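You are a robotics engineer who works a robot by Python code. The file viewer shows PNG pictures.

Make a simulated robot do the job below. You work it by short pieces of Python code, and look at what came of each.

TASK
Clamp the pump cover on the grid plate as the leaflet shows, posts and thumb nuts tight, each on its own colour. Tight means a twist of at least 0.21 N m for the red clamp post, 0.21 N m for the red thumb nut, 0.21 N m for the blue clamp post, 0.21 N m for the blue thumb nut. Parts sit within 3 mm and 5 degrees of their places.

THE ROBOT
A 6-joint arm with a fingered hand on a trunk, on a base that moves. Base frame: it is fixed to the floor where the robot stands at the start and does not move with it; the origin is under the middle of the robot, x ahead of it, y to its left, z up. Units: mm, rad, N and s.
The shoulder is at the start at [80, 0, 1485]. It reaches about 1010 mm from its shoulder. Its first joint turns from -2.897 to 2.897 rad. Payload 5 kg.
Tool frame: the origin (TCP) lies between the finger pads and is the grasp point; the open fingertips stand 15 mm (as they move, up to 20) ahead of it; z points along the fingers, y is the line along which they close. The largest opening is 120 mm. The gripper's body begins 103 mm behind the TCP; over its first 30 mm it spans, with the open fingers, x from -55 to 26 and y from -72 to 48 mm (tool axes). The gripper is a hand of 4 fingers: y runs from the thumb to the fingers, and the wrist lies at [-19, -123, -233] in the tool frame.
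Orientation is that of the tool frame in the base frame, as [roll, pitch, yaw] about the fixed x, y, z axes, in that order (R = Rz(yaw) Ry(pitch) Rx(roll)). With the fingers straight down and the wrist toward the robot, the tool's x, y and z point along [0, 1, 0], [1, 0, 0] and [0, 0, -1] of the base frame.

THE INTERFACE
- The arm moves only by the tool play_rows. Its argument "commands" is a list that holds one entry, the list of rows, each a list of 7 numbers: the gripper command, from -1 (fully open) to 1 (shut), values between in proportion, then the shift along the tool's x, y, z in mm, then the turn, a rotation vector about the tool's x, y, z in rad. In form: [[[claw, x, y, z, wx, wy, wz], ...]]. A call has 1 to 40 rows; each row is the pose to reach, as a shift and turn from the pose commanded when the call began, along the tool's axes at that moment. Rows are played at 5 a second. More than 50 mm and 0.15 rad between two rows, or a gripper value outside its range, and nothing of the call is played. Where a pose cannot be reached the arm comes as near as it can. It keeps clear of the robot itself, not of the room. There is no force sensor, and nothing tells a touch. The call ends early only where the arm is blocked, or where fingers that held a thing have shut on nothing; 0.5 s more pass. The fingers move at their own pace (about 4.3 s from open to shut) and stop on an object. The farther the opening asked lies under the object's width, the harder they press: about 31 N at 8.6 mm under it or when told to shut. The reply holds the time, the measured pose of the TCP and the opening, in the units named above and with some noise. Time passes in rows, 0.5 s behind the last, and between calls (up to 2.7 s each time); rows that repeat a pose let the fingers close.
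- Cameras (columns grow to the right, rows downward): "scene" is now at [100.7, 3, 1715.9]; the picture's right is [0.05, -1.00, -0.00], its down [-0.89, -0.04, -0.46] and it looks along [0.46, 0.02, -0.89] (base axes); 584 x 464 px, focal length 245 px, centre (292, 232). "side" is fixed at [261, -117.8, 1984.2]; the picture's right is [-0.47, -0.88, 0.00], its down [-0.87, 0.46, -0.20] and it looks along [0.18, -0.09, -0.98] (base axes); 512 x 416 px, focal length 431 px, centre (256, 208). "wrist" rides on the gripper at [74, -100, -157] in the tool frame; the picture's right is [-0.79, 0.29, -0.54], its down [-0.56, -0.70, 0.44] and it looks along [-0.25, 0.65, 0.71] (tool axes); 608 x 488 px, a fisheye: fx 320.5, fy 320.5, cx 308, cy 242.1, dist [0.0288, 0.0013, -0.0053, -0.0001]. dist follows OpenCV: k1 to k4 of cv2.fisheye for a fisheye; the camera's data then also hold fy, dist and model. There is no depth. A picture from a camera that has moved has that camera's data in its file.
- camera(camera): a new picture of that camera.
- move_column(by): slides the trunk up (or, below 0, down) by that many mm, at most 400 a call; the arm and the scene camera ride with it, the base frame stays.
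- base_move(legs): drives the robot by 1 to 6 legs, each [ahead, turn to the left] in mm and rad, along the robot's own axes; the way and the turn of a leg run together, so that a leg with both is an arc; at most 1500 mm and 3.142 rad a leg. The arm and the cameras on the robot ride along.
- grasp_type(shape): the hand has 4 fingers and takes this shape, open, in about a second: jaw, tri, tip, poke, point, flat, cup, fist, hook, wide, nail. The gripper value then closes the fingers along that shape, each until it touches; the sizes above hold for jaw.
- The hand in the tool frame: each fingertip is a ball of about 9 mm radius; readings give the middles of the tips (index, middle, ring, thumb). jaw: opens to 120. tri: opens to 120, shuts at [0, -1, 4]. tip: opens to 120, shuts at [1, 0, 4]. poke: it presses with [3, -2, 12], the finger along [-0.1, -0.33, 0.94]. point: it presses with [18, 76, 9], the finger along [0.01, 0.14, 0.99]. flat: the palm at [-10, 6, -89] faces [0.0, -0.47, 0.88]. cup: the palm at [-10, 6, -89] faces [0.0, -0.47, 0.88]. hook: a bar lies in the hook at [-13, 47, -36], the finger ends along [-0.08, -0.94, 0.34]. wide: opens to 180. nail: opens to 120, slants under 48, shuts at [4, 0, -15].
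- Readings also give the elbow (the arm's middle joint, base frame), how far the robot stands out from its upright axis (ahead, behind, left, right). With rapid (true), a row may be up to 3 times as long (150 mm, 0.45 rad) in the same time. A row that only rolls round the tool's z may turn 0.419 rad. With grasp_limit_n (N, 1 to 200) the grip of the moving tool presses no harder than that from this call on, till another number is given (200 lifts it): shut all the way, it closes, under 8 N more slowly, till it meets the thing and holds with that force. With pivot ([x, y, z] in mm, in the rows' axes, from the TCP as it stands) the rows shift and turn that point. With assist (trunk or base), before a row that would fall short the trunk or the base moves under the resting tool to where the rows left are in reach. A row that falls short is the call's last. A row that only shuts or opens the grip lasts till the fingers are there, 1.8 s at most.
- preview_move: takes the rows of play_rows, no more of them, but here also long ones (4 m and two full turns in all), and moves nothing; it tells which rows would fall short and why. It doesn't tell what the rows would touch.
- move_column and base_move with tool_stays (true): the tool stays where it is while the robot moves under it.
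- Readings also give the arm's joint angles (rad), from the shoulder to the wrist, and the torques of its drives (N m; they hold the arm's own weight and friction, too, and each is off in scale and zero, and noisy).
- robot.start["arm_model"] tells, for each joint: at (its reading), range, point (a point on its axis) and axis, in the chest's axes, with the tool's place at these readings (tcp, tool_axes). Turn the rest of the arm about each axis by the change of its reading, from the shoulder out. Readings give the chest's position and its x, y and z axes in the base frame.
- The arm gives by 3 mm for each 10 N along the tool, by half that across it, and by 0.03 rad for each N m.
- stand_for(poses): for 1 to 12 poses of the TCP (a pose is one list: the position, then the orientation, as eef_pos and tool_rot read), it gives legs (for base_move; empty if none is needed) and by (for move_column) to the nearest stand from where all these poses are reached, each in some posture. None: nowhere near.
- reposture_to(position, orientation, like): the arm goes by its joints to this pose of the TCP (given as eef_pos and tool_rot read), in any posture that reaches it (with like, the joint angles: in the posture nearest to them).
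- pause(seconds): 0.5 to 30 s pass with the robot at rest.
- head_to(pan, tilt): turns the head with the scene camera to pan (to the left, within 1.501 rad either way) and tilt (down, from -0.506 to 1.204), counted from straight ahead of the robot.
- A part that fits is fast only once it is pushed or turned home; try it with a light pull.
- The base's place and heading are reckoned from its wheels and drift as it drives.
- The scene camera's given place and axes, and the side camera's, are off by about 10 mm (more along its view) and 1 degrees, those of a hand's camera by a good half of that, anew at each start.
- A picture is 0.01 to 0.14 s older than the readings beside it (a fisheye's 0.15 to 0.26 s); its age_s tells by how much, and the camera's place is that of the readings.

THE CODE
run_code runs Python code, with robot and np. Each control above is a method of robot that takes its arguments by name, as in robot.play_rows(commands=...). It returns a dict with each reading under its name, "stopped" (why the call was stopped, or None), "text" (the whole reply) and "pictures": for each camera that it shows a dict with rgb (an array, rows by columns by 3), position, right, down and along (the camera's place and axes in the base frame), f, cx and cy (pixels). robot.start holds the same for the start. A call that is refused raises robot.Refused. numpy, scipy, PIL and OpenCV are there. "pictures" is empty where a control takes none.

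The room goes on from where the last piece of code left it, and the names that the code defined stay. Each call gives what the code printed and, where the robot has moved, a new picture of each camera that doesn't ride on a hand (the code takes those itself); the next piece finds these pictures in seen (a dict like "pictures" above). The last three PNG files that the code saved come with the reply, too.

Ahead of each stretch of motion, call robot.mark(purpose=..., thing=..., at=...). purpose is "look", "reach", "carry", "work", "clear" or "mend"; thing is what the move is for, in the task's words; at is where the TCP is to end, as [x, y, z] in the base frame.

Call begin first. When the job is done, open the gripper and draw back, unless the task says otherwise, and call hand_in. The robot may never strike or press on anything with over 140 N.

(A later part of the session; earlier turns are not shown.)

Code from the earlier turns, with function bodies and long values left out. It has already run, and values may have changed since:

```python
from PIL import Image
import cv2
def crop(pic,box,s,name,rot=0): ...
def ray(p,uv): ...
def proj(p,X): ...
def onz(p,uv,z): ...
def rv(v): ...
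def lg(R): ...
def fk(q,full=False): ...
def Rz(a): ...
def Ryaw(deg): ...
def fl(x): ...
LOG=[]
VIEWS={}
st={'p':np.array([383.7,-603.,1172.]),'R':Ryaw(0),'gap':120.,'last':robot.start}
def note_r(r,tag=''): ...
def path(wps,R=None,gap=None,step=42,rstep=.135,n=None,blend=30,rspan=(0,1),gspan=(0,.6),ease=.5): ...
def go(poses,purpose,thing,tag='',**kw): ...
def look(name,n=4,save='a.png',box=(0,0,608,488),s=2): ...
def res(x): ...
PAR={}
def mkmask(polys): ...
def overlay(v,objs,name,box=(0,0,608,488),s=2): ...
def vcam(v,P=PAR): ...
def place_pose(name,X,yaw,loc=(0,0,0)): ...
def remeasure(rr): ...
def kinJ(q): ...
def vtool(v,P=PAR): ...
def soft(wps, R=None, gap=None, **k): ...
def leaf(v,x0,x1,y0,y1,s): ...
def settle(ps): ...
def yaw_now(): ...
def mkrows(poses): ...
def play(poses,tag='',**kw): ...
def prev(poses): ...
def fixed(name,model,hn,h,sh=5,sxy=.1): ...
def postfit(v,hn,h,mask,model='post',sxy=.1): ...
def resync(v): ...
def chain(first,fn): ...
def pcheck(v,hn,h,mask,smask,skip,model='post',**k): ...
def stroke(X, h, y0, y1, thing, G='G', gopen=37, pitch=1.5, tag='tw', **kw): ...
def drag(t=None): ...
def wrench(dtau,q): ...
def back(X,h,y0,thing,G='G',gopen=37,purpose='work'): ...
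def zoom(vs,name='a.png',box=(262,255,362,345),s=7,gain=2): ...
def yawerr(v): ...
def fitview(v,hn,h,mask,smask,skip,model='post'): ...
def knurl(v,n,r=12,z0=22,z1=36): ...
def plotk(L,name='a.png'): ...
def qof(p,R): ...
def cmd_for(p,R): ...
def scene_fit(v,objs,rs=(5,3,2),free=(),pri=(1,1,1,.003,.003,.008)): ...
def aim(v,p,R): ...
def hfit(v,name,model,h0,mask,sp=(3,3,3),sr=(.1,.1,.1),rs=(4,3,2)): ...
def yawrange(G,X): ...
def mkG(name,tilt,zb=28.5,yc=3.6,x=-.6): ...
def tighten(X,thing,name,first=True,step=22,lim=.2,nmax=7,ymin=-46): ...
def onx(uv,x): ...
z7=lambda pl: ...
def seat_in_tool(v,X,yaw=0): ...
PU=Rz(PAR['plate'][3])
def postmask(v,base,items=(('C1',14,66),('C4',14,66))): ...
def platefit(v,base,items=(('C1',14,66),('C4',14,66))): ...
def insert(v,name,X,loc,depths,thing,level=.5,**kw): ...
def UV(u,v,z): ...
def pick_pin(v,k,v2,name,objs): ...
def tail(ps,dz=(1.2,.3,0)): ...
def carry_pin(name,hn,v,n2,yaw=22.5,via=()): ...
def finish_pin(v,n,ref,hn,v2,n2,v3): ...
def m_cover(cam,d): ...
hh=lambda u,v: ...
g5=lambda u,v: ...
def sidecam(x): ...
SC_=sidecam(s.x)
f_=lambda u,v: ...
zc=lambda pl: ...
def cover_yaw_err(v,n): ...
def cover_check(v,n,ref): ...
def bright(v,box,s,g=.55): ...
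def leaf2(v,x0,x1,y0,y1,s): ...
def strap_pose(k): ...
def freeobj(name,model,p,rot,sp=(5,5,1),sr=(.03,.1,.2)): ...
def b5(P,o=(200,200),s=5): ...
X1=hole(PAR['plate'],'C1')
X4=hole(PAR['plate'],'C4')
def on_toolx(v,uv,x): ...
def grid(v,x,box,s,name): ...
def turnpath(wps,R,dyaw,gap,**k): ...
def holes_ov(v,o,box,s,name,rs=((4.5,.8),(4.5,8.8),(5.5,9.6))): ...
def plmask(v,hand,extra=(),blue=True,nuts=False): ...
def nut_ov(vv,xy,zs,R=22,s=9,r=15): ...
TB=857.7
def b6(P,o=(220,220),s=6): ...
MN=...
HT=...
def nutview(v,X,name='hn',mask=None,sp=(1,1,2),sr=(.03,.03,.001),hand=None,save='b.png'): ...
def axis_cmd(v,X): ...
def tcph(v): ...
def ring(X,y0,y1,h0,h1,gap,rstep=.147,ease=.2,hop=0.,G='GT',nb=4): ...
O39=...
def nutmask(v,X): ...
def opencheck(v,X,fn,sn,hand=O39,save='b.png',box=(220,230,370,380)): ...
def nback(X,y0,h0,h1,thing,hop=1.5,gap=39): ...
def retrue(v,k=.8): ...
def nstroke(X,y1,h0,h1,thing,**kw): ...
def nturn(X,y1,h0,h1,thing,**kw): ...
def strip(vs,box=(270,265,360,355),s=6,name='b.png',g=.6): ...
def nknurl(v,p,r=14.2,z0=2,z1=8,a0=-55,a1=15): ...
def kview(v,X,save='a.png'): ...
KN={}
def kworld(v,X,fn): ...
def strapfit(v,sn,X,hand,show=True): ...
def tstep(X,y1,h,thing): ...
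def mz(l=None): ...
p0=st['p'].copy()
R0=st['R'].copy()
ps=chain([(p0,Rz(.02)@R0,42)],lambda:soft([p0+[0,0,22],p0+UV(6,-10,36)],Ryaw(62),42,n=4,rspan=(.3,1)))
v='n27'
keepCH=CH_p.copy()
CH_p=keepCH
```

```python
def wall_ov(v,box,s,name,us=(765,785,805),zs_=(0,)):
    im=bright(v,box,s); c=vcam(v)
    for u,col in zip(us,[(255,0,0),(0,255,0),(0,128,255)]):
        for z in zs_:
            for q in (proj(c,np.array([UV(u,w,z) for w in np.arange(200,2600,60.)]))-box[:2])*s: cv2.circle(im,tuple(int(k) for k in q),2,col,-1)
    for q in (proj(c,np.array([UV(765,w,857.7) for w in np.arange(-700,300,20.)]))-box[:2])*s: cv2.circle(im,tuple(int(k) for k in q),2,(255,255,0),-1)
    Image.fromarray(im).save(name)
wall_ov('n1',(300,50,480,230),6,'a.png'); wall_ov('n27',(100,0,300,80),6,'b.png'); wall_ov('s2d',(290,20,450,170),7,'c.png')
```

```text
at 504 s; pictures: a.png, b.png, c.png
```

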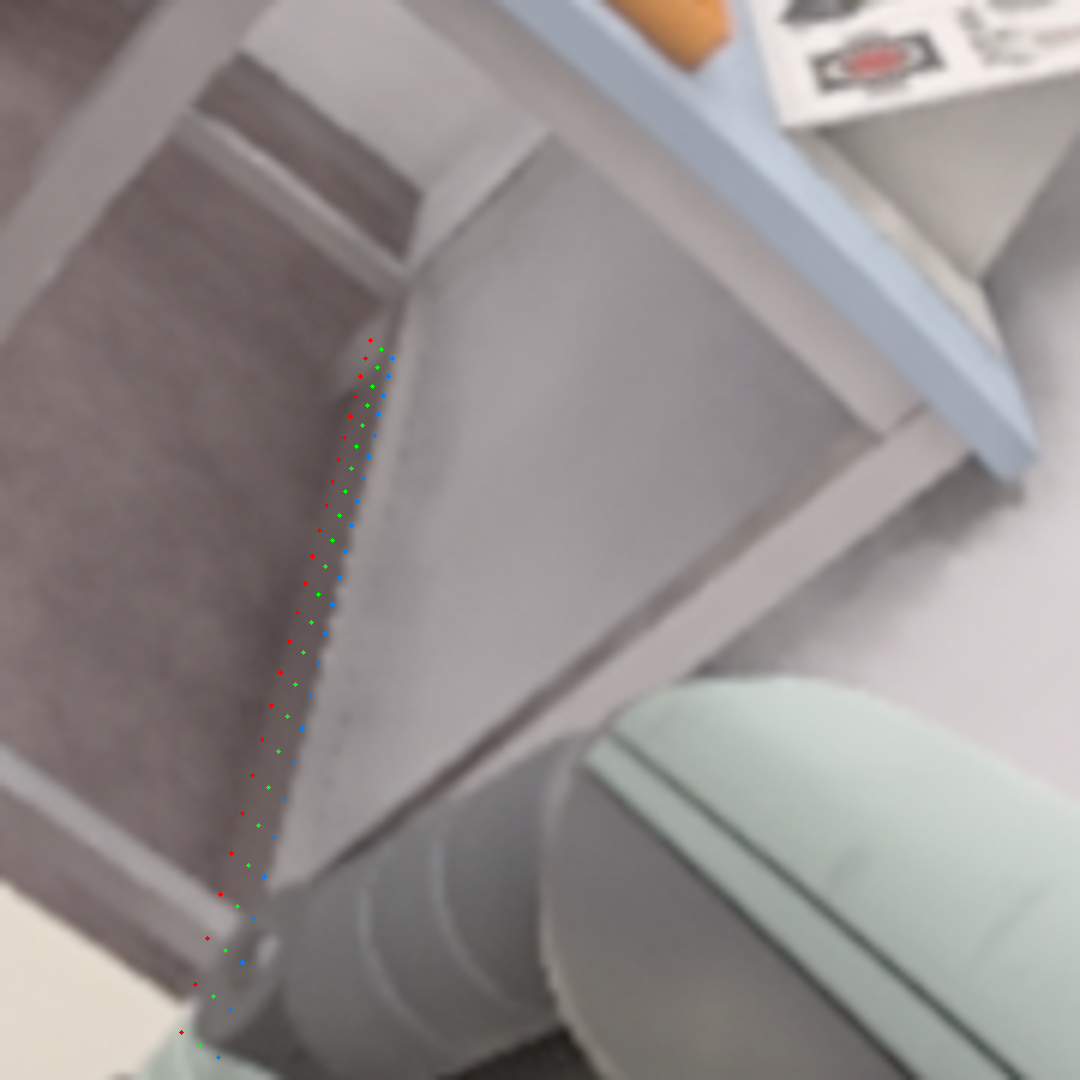

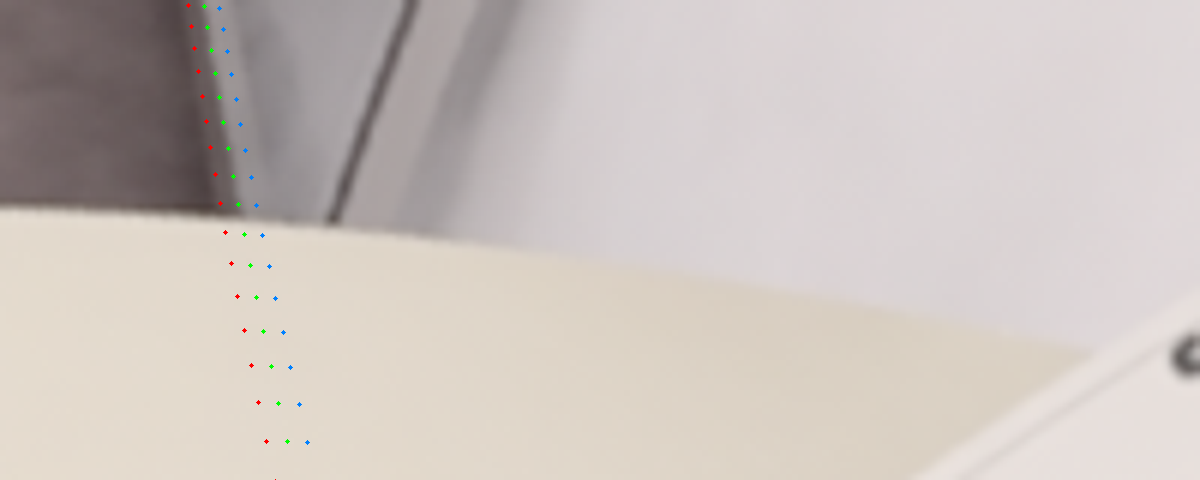

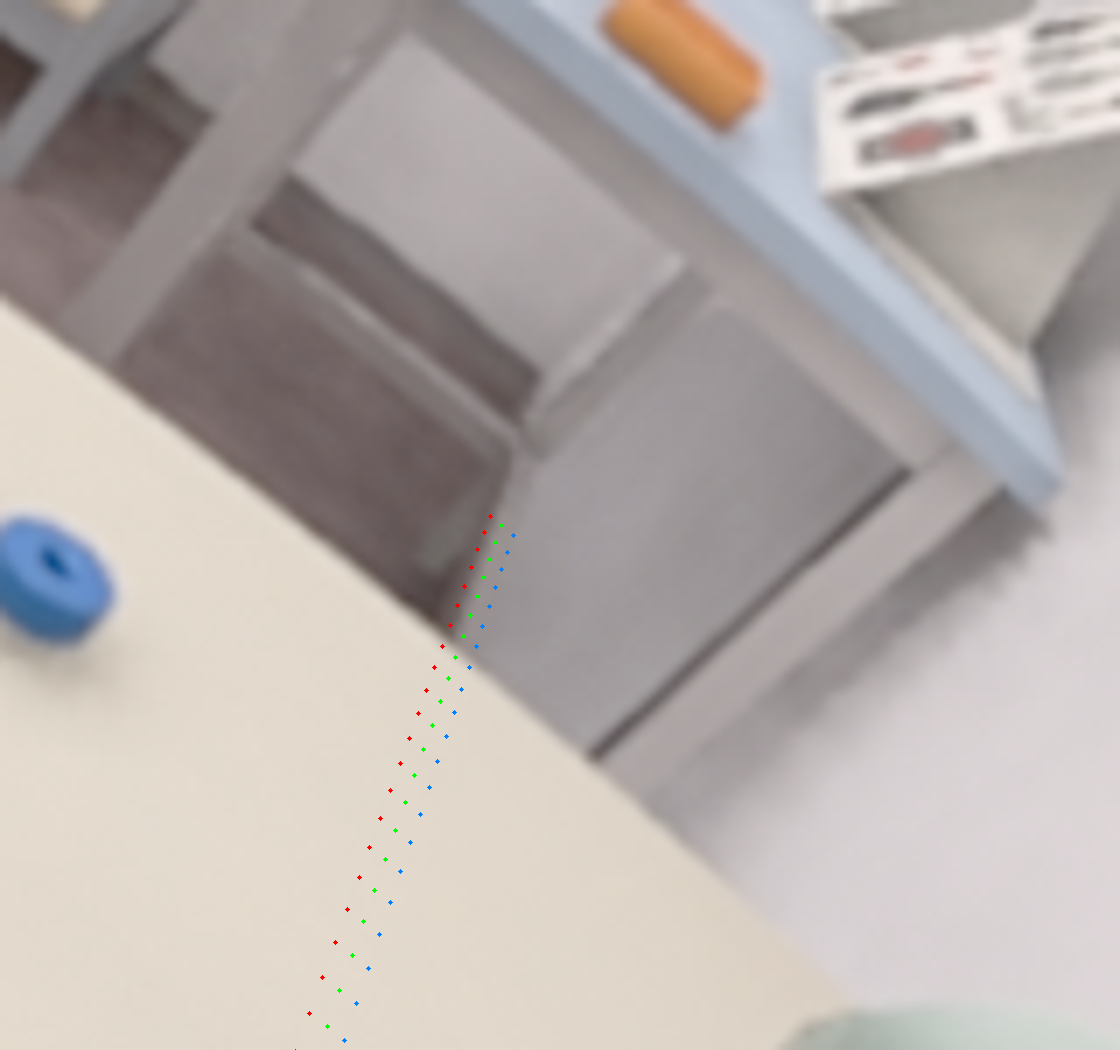

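```python
PAR['rnut']=np.array([823.2,-125.95])
p,R=cmd_for(*place_pose('GN',np.r_[PAR['rnut'],TB+100+27],38)); print(p,qof(p,R))
ps=soft([UV(495,-410,996),p],R,39,blend=70,rspan=(0,.6))
print(len(ps))
r=go(ps,'reach','red thumb nut','over')
v='m0'; look(v)
```

```text
[ 822.95  -126.028 1001.795] (array([ 1.57 ,  0.797,  0.   ,  0.776,  0.288, -0.985, -0.484]), True)
14
over t 507.7 pos [ 819.7 -129.  1004.2] err [-3.25  -2.972  2.405] rerr [ 0. -5.  1.] gap 38.6 stop None
    tips [[12.5, 27.5, 4.5], [-11.0, 25.6, 4.2], [-33.3, -8.0, -65.6], [-0.1, -29.3, 4.0]] tq [-0.59, 25.78, 2.11, 10.31, 1.07, 2.09, -0.18]
m0 cam in read [  72.606  -98.239 -157.879] [-0.607  0.839  2.454] in cmd [  72.664 -103.355 -159.661] [-0.612  0.843  2.451]
at 508 s; pictures: scene, side, a.png
```

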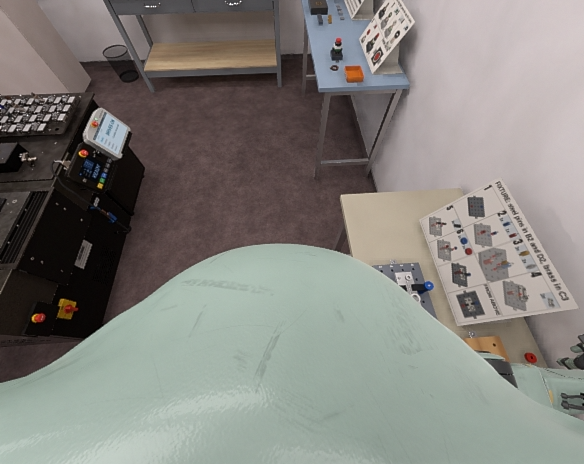

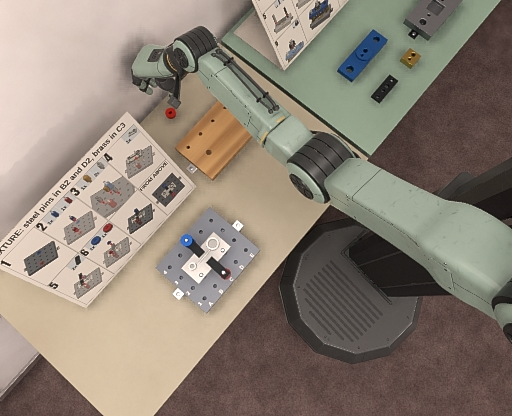

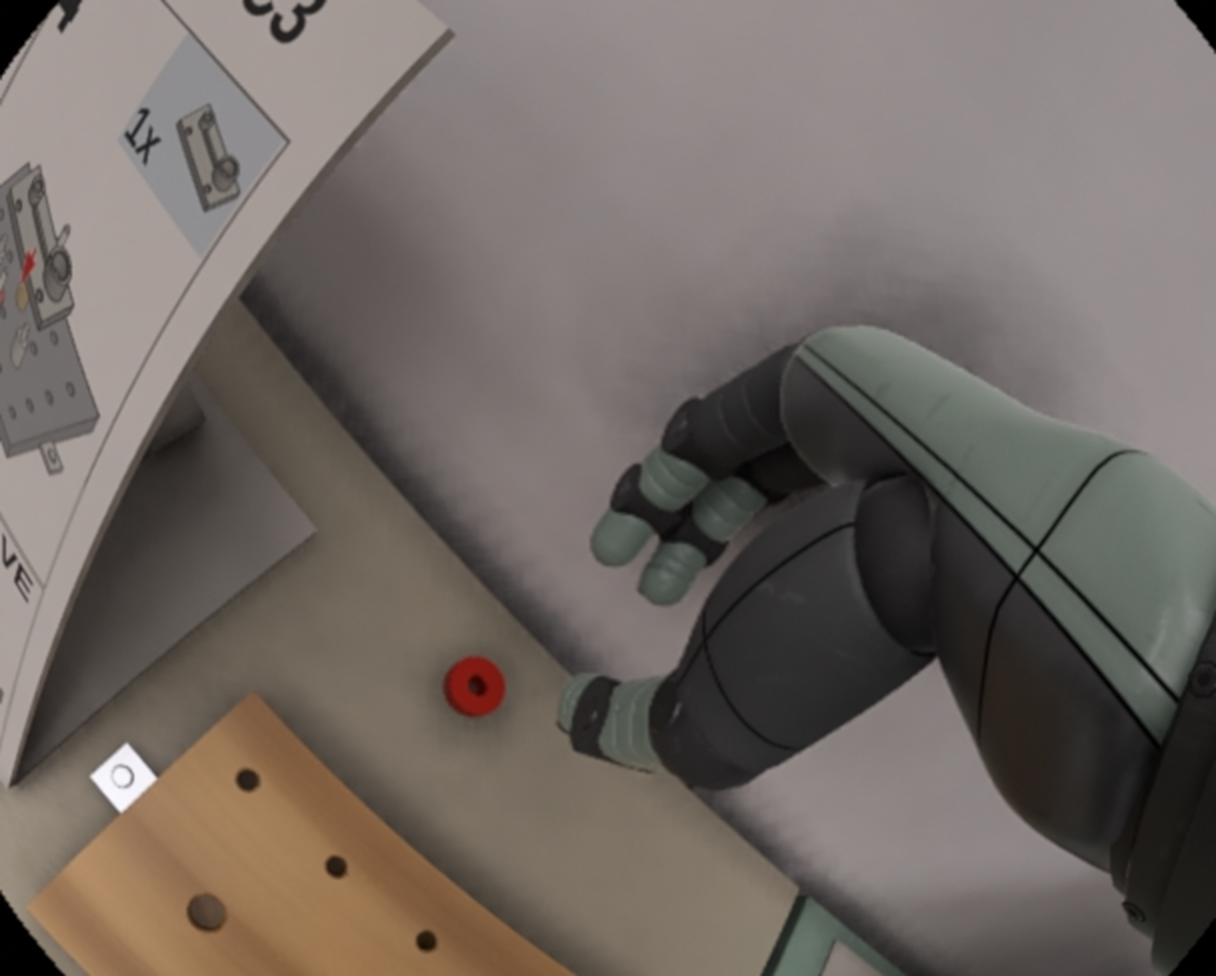

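```python
VIEWS[v]['mask']=O39
scene_fit(v,['tray','pin1_h','rpost_h','brass_h','rnut'],rs=(6,4,2),pri=(3,3,3,.005,.005,.008))
pt,Rt=vtool(v); print(PU.T@pt,Rt.T@(np.r_[PAR['rnut'],pt[2]]-pt))
c=vcam(v); print('cam',PU.T@c['position'])
for px in [(12,785),(110,510),(240,295),(453,35)]:
    o,d=ray(c,(px[0]/2,px[1]/2)); o=PU.T@o; d=PU.T@d; n=np.array([266,0,-144.]); t=n@(np.array([523,0,858])-o)/(n@d); print(o+t*d)
for vv,pp in (('m0',[(627,490),(680,428)]),('n1',[(628,487),(679,425)]),('n4',[(620,507),(673,442)])): print(vv,VIEWS[vv]['tips'][0],[on_toolx(vv,(a/2,b/2),22) for a,b in pp])
```

```text
m0 d [ 0.982  0.647  0.044 -0.001  0.003  0.   ] true-cmd [-2.282 -2.927 -0.038] [-0.     0.001 -0.001] res {'tray': 0.13, 'pin1_h': 0.17, 'rpost_h': 0.25, 'brass_h': 0.12, 'rnut': 0.11}
[ 712.222 -427.627 1001.757] [0.805 3.847 0.006]
cam [ 593.326 -379.627 1163.79 ]
[ 521.943 -314.832  856.048]
[ 612.692 -318.132 1023.681]
[ 641.998 -320.788 1077.815]
[ 667.382 -321.455 1124.706]
m0 [12.5, 27.5, 4.5] [array([ 22.   ,  34.506, -13.148]), array([ 22.   ,  48.568, -35.982])]
n1 [10.5, 30.3, 4.9] [array([ 22.   ,  36.005, -12.971]), array([ 22.   ,  51.224, -34.481])]
n4 [11.7, 17.8, 3.6] [array([ 22.   ,  26.903, -13.028]), array([ 22.   ,  42.839, -34.539])]
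at 508 s; pictures: none, as the robot has not moved
```

```python
for px in [(255,694),(420,858),(565,970)]: print(PU.T@onz(c,(px[0]/2,px[1]/2),881.5))
print([on_toolx('m0',(a/2,b/2),13) for a,b in [(590,715),(578,752),(668,712)]])
```

```text
[ 633.139 -358.193  881.5  ]
[ 632.744 -455.675  881.5  ]
[ 633.011 -543.982  881.5  ]
[array([ 13.   , -44.051, -24.358]), array([ 13.   , -54.451, -25.101]), array([ 13.   , -49.264, -58.198])]
at 508 s; pictures: none, as the robot has not moved
```

```python
mkG('GR',0.035,zb=15.3,yc=14.5,x=-.3)
pG,RG=place_pose('GR',np.r_[PAR['rnut'],TB],29); print(PU.T@pG,PU.T@RG[:,2],PU.T@RG[:,1])
```

```text
[ 701.164 -427.337  872.492] [ 0.034  0.009 -0.999] [0.992 0.121 0.035]
at 508 s; pictures: none, as the robot has not moved
```

```python
pG=pG+[0,0,2.4]
p,R=cmd_for(pG+[0,0,125],RG)
ps=soft([p],R,58,n=4,gspan=(.25,.6))
r=go(ps,'mend','red thumb nut','off')
v='m1'; look(v); 
O58=mkmask([[(590,530),(610,470),(670,400),(780,340),(820,315),(1216,400),(1216,976),(1120,976),(1090,880),(930,730),(920,690),(740,810),(650,800),(560,775),(535,725),(560,690),(660,680),(700,610),(690,575),(670,592),(640,580),(600,555)]])
VIEWS[v]['mask']=O58; scene_fit(v,['tray','pin1_h','rpost_h','brass_h','rnut'],rs=(6,4,2),pri=(2,2,2,.005,.005,.015)); print(PU.T@vtool(v)[0],yawerr(v))
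```

```text
off t 509.2 pos [ 810.9 -133.3 1003.9] err [-0.178 -0.876  1.658] rerr [ 0. -3. -2.] gap 57.5 stop None
    tips [[12.9, 36.0, 4.9], [-11.1, 38.0, 3.9], [-33.3, -8.0, -65.6], [0.6, -38.8, 3.2]] tq [-0.85, 22.28, 1.92, 8.19, 0.58, 1.11, -0.36]
m1 cam in read [  73.098  -98.809 -157.911] [-0.609  0.837  2.452] in cmd [  72.772  -99.574 -159.278] [-0.612  0.839  2.452]
m1 d [ 0.027  0.178  0.181  0.003  0.001 -0.001] true-cmd [-0.446 -1.427 -0.53 ] [ 0.002  0.001 -0.004] res {'tray': 0.16, 'pin1_h': 0.19, 'rpost_h': 0.22, 'brass_h': 0.13, 'rnut': 0.16}
[ 701.082 -428.397 1001.712] (array([-0.9, -2.3, -1.1]), array([ 0.3, -1.2,  1.6]))
at 509 s; pictures: scene, side, a.png
```

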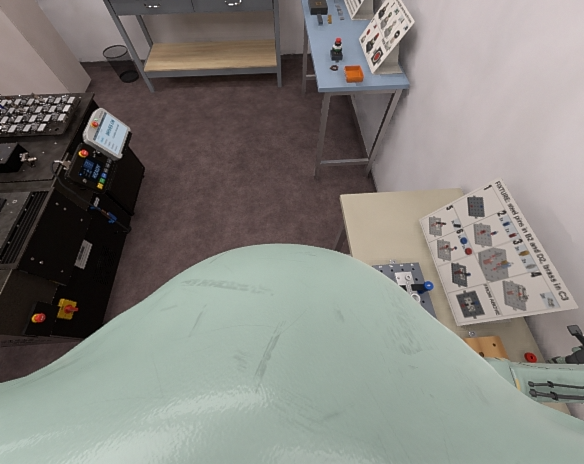

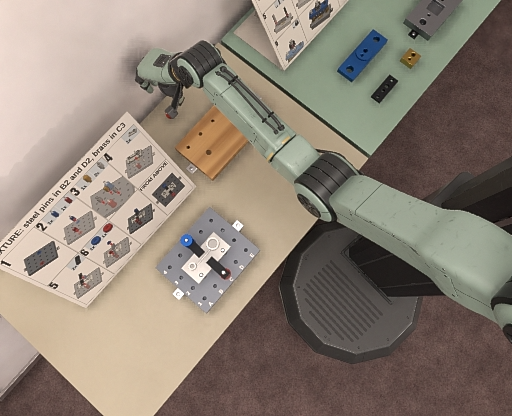

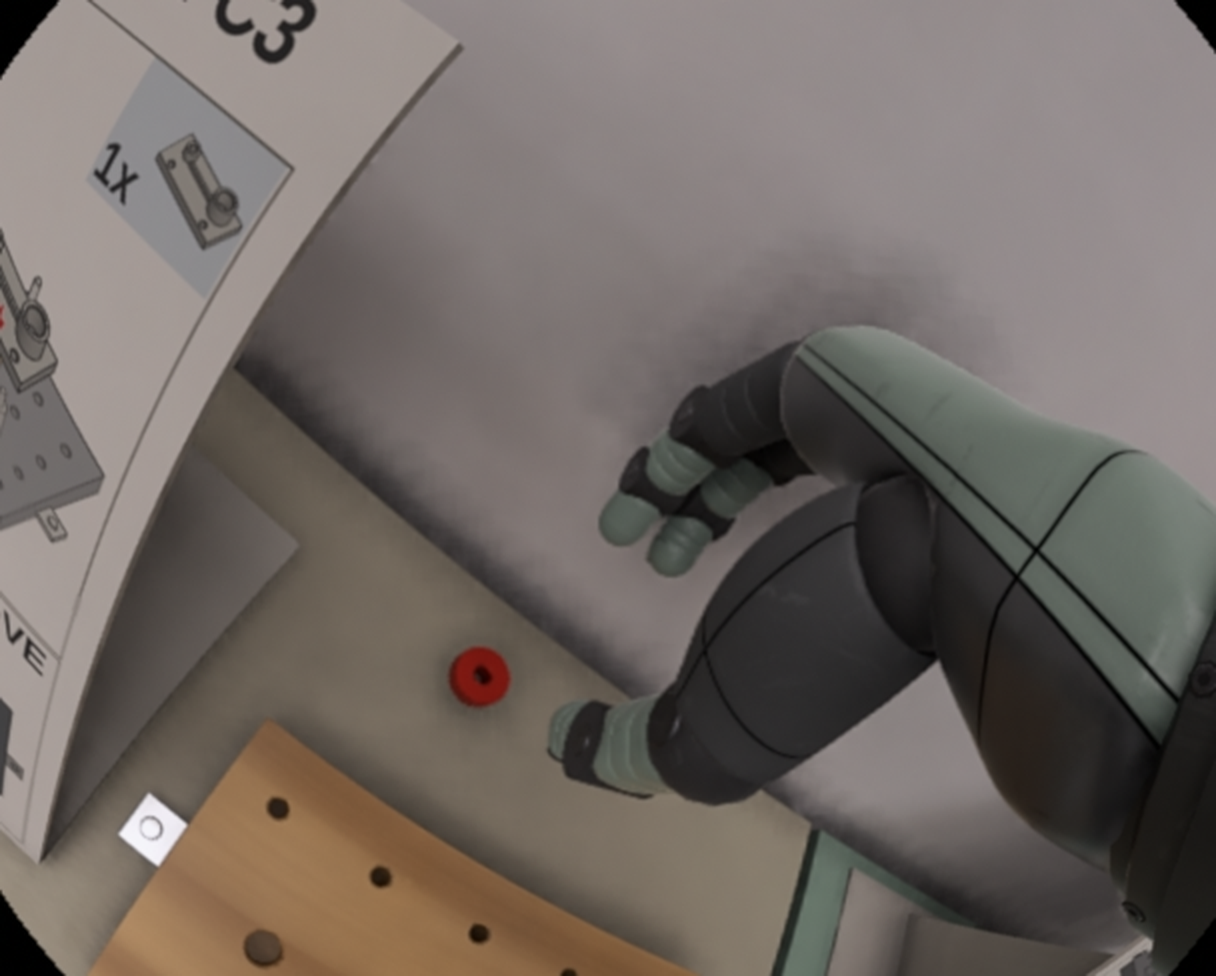

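```python
def column(by,purpose,thing):
    global CH_p
    robot.mark(purpose=purpose,thing=thing,at=fl(np.round(st['p']+[0,0,by],1)))
    z0=st['last']['chest position'][2]
    r=robot.move_column(by=by); dz=r['chest position'][2]-z0
    st['p']=st['p']+[0,0,dz]; CH_p=CH_p+[0,0,dz]; note_r(r,'col'); print(dz,r['chest position'],r['trunk travel left (down, up)']); return r
r=column(-100,'reach','red thumb nut')
v='m2'; look(v)
VIEWS[v]['mask']=O58; scene_fit(v,['tray','pin1_h','rpost_h','rnut'],rs=(6,4,2),pri=(2,2,3,.005,.005,.008)); print(PU.T@vtool(v)[0],yawerr(v))
overlay(v,['tray','pin1_h','rpost_h','rnut'],'b.png',(20,220,380,488),3)
```

```text
col t 510.9 pos [ 810.8 -133.6  904.8] err [-0.278 -1.176  1.658] rerr [ 0. -3. -2.] gap 57.5 stop None
    tips [[12.9, 36.0, 4.9], [-11.1, 38.0, 3.9], [-33.3, -8.0, -65.6], [0.6, -38.8, 3.2]] tq [-1.02, 22.32, 1.69, 9.04, 0.53, 1.09, -0.41]
-99.10000000000014 [124.7, -469.4, 1429.8] [-709.0, 131.0]
m2 cam in read [  73.757 -100.615 -157.979] [-0.608  0.839  2.451] in cmd [  73.22  -101.612 -159.351] [-0.612  0.841  2.452]
m2 d [ 1.169  1.208 -0.248  0.004  0.006 -0.001] true-cmd [-0.266 -0.683 -0.9  ] [ 0.004  0.004 -0.003] res {'tray': 0.28, 'pin1_h': 0.28, 'rpost_h': 0.44, 'rnut': 0.19}
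[ 701.528 -427.775  902.242] (array([-0.2, -2.8, -0.7]), array([-0.7, -1.5,  1.7]))
at 511 s; pictures: scene, side, a.png, b.png
```

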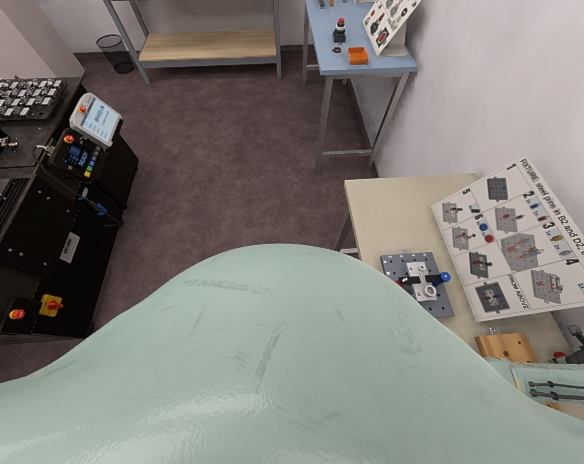

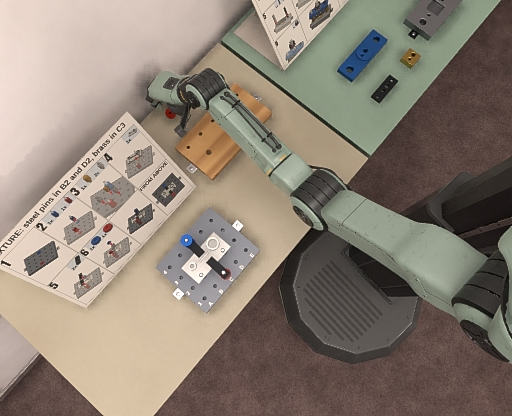

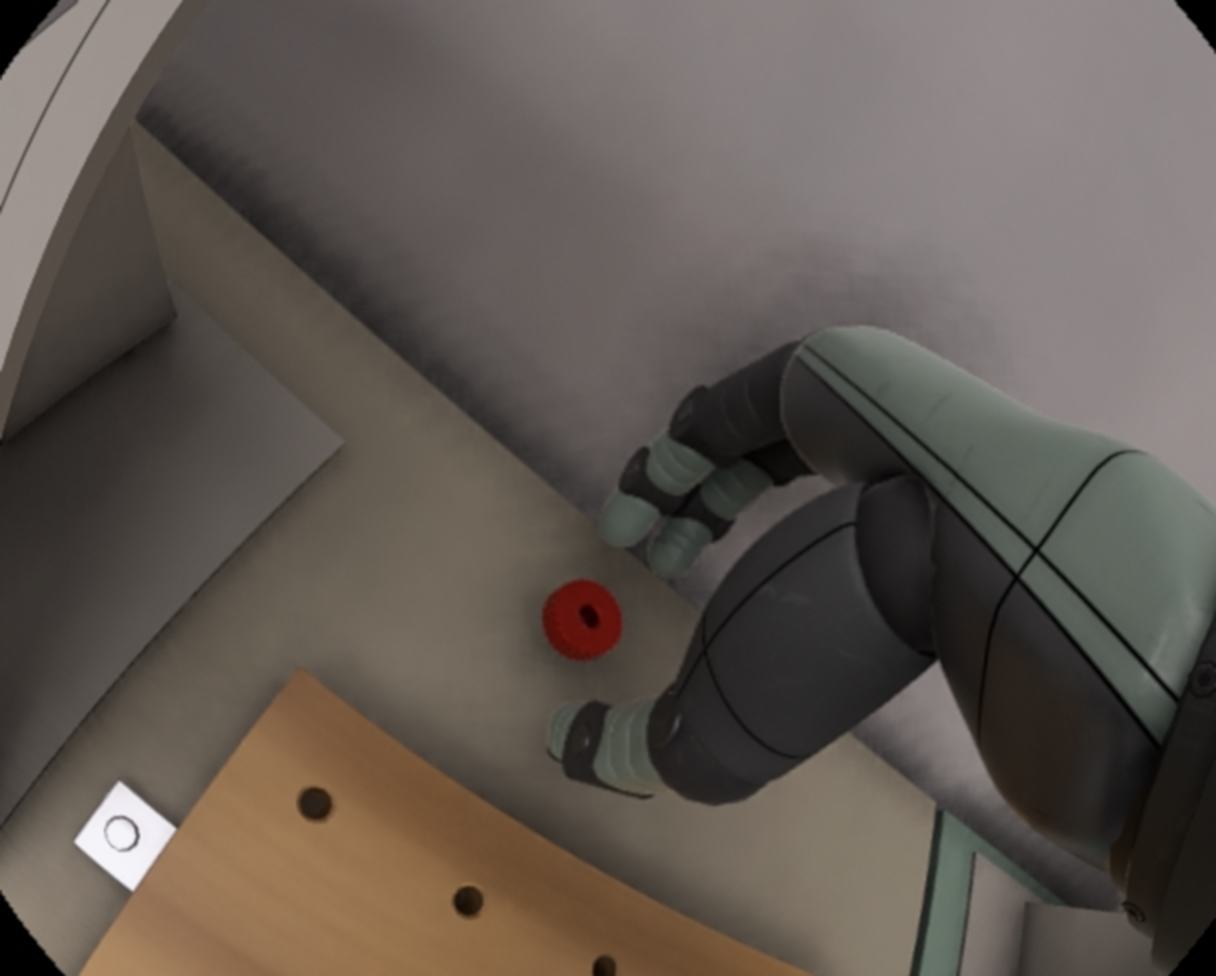

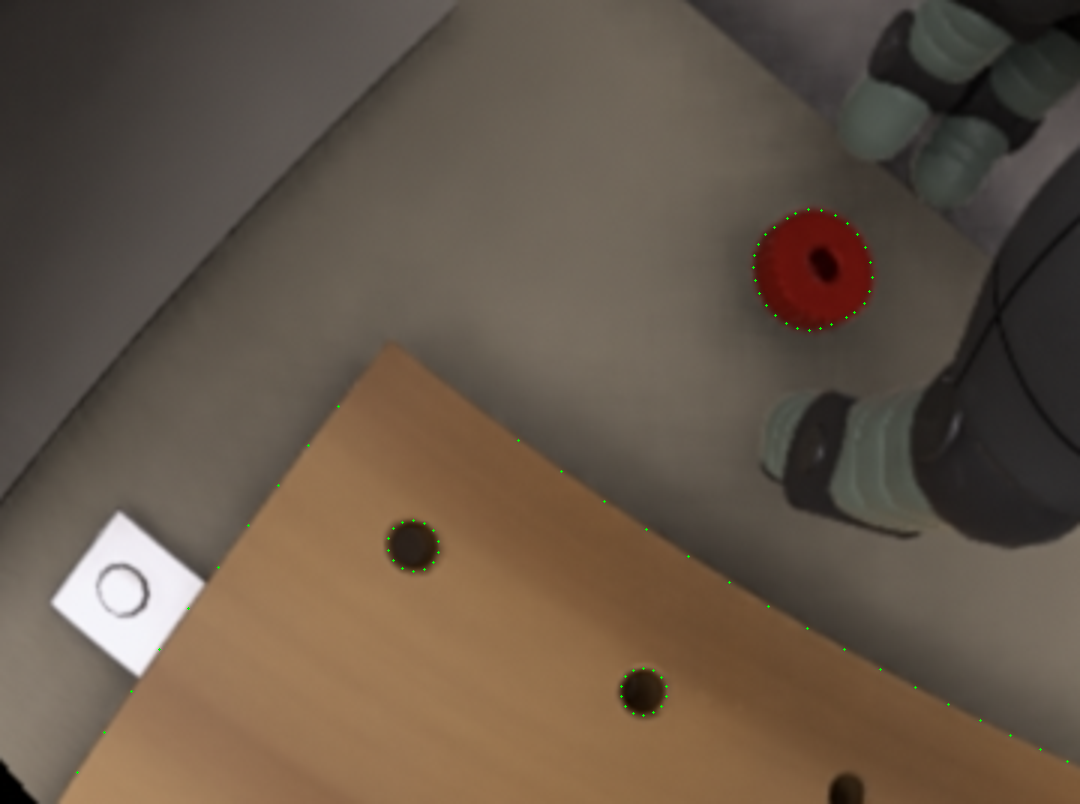

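```python
pa,Ra=aim(v,pG+[0,0,.9],RG)
pb,Rb=aim(v,np.r_[pG[:2],873.6]+Ryaw(29)@np.array([0,2.5,0]),place_pose('GN',[0,0,0],29)[1])
ps=soft([pa],Ra,58,n=3)
for k in (.04,.25,.6,1): ps.append((pa+(pb-pa)*k,rv(lg(Rb@Ra.T)*k)@Ra,0))
ps+= [(pb,Rb,0)]*5
print(qof(pb,Rb))
r=go(ps,'reach','red thumb nut','grip',grasp_limit_n=8)
v='m3'; look(v,box=(220,220,400,400),s=6)
```

```text
(array([ 1.544,  0.723,  0.   ,  0.834,  0.159, -0.927, -0.268]), True)
grip t 514.0 pos [ 811.8 -130.5  874.5] err [-0.962  0.443 -0.   ] rerr [ 2.  0. -1.] gap 19.6 stop None
    tips [[11.0, 16.9, 5.1], [-12.2, 16.7, 4.9], [-32.9, -9.0, -71.2], [0.4, -22.9, 3.8]] tq [-1.18, 22.06, 1.5, 8.76, 0.49, 0.85, -0.47]
m3 cam in read [  72.478  -98.322 -158.483] [-0.608  0.837  2.453] in cmd [  73.163  -98.998 -158.531] [-0.607  0.839  2.454]
at 514 s; pictures: scene, side, a.png
```

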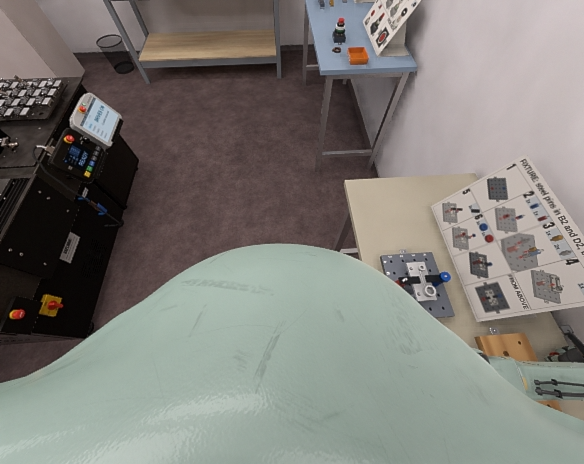

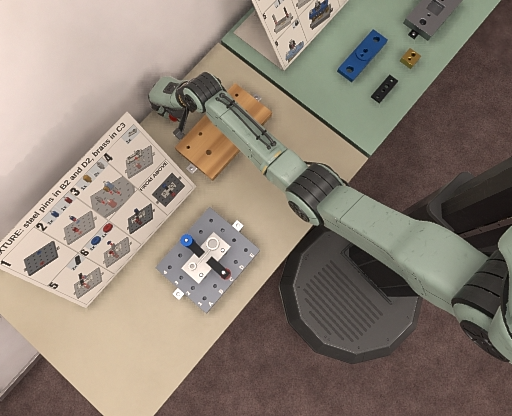

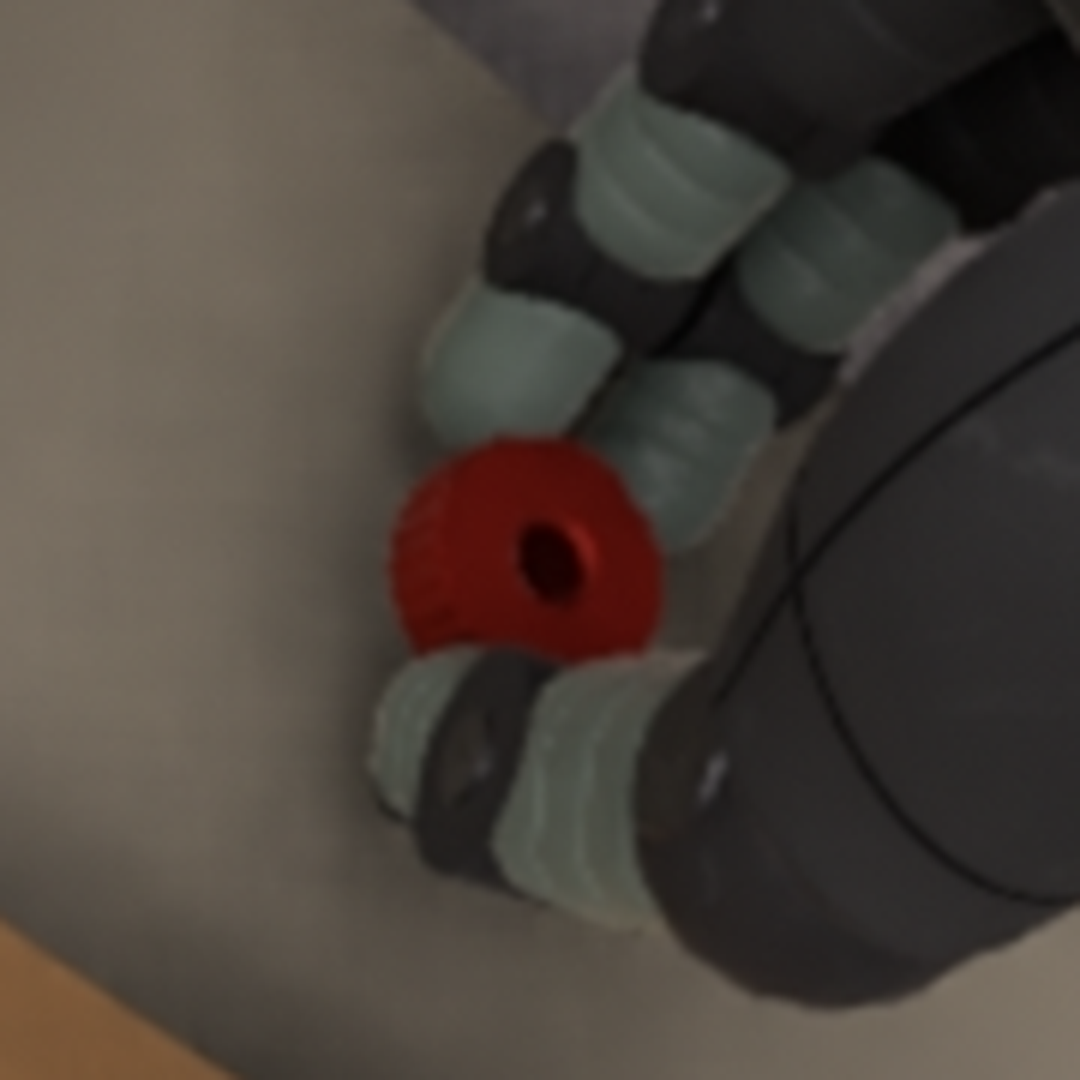

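```python
hfit('m3','hn','nut_h',np.array([-.6,0,11.5,0,0,0]),MN,sp=(1,1,.5),sr=(.05,.05,.001),rs=(3,2,1.5))
p0=st['p'].copy()
ps=[(p0+UV(*d),Rz(a)@st['R'],0) for d,a in (((0,0,5),0),((-1,0,13),0),((-4,-1,21),.03),((-9,-2,26),.07),((-10,-2,27),.08))]
r=go(ps,'carry','red thumb nut','lift')
v='m4'; look(v,save=None)
hfit(v,'hn','nut_h',np.r_[PAR['hn'][:3],0,0,0],MN,sp=(1,1,.5),sr=(.05,.05,.001),rs=(3,2,1.5))
overlay(v,['hn'],'b.png',(270,275,350,345),12)
```

```text
hn [-0.373 -0.683 11.395  0.014 -0.027 -0.   ] world [ 811.254 -132.004  860.966] [-0.017 -0.027  1.   ] res 0.2542470143939771
lift t 515.4 pos [ 803.4 -136.   904.2] err [-0.845  0.551  2.7  ] rerr [ 1. -5. -3.] gap 18.0 stop None
    tips [[11.3, 15.9, 5.2], [-11.4, 18.0, 4.4], [-32.4, -4.7, -77.9], [-0.2, -24.1, 4.0]] tq [-0.65, 21.97, 2.01, 8.69, 0.62, 0.93, -0.27]
m4 cam in read [  72.653  -98.669 -156.5  ] [-0.608  0.838  2.454] in cmd [  74.081  -99.588 -158.633] [-0.613  0.843  2.455]
hn [-0.368 -1.81  11.511 -0.031 -0.03  -0.   ] world [ 801.999 -138.047  889.561] [-0.046  0.008  0.999] res 0.2983516139520567
at 515 s; pictures: scene, side, b.png
```

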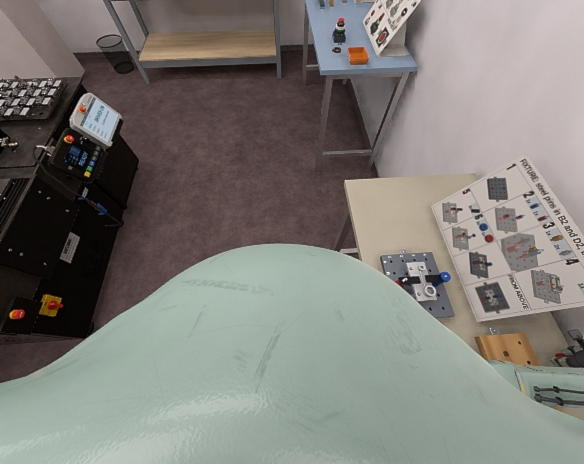

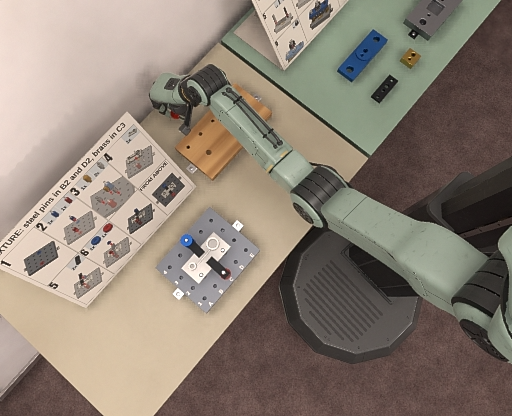

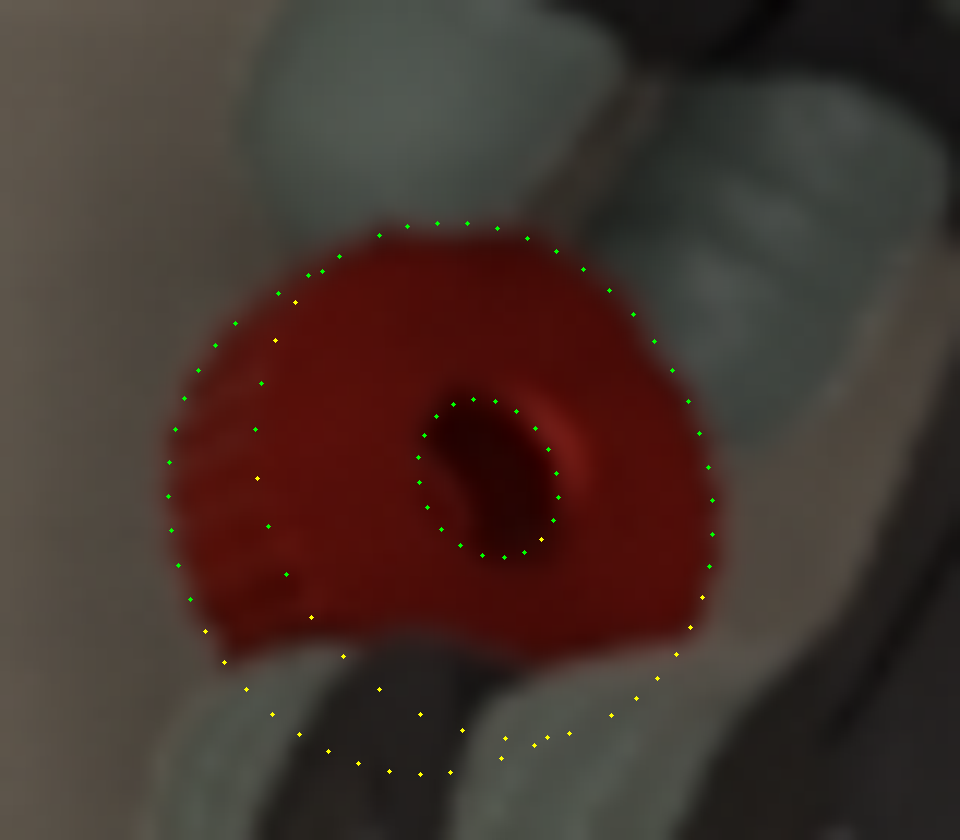

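```python
r=column(126,'carry','red thumb nut')
PAR['hn'][3:5]=[-.005,-.012]
p,R=cmd_for(*place_pose('hn',X1+[0,0,66.7+3.8+7],148)); print(p,qof(p,R),yawrange('GT',X1+[0,0,70]))
ps=tail(path([UV(490,-410,1005),p+UV(20,-30,8),p],R,0,blend=70,rspan=(.05,.95)))
print(len(ps))
r=go(ps,'carry','red thumb nut','carry')
v='m5'; nutview(v,X1,sp=(1,1,.4),sr=(.02,.02,.001)); crop(VIEWS[v],(0,0,608,488),2,'a.png'); print(yawerr(v))
```

```text
col t 517.4 pos [ 805.7 -136.2 1028. ] err [1.455 0.351 0.6  ] rerr [ 2. -2. -3.] gap 18.0 stop None
    tips [[11.3, 15.9, 5.2], [-11.4, 18.0, 4.4], [-32.7, -4.7, -77.2], [-0.2, -24.1, 4.0]] tq [-0.57, 21.16, 2.19, 9.88, 0.54, 0.91, -0.27]
125.90000000000009 [125.3, -468.6, 1555.7] [-835.0, 5.0]
[354.307 -61.949 966.565] (array([ 1.174,  0.204,  0.   ,  1.585,  0.64 , -1.956, -1.725]), True) (-45, 155, 41)
24
carry t 522.7 pos [353.4 -62.  963.1] err [-0.907 -0.051 -0.465] rerr [-3.  0. -4.] gap 18.2 stop None
    tips [[11.3, 15.9, 5.2], [-11.4, 18.0, 4.4], [-32.7, -4.7, -77.2], [1.8, -23.9, 4.2]] tq [-0.8, 13.49, 2.3, 6.88, 1.38, -0.28, -0.24]
m5 cam in read [  73.078 -101.358 -159.075] [-0.607  0.84   2.454] in cmd [  73.601 -100.149 -158.909] [-0.606  0.839  2.459]
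m5 d [-0.522  1.039  0.617 -0.     0.002  0.002] true-cmd [-1.44   0.569 -0.958] [-0.005  0.005 -0.005] res {'plate': 0.27}
hn [-0.152 -1.726 11.381 -0.021 -0.003 -0.   ] world [354.468 -62.329 951.246] [-0.014 -0.005  1.   ] res 0.2628464148595788
nut [-0.419  0.82  75.332]
(array([-3.1,  0.8, -3.8]), array([ 0. , -0.3,  0.1]))
at 523 s; pictures: scene, side, b.png, a.png
```

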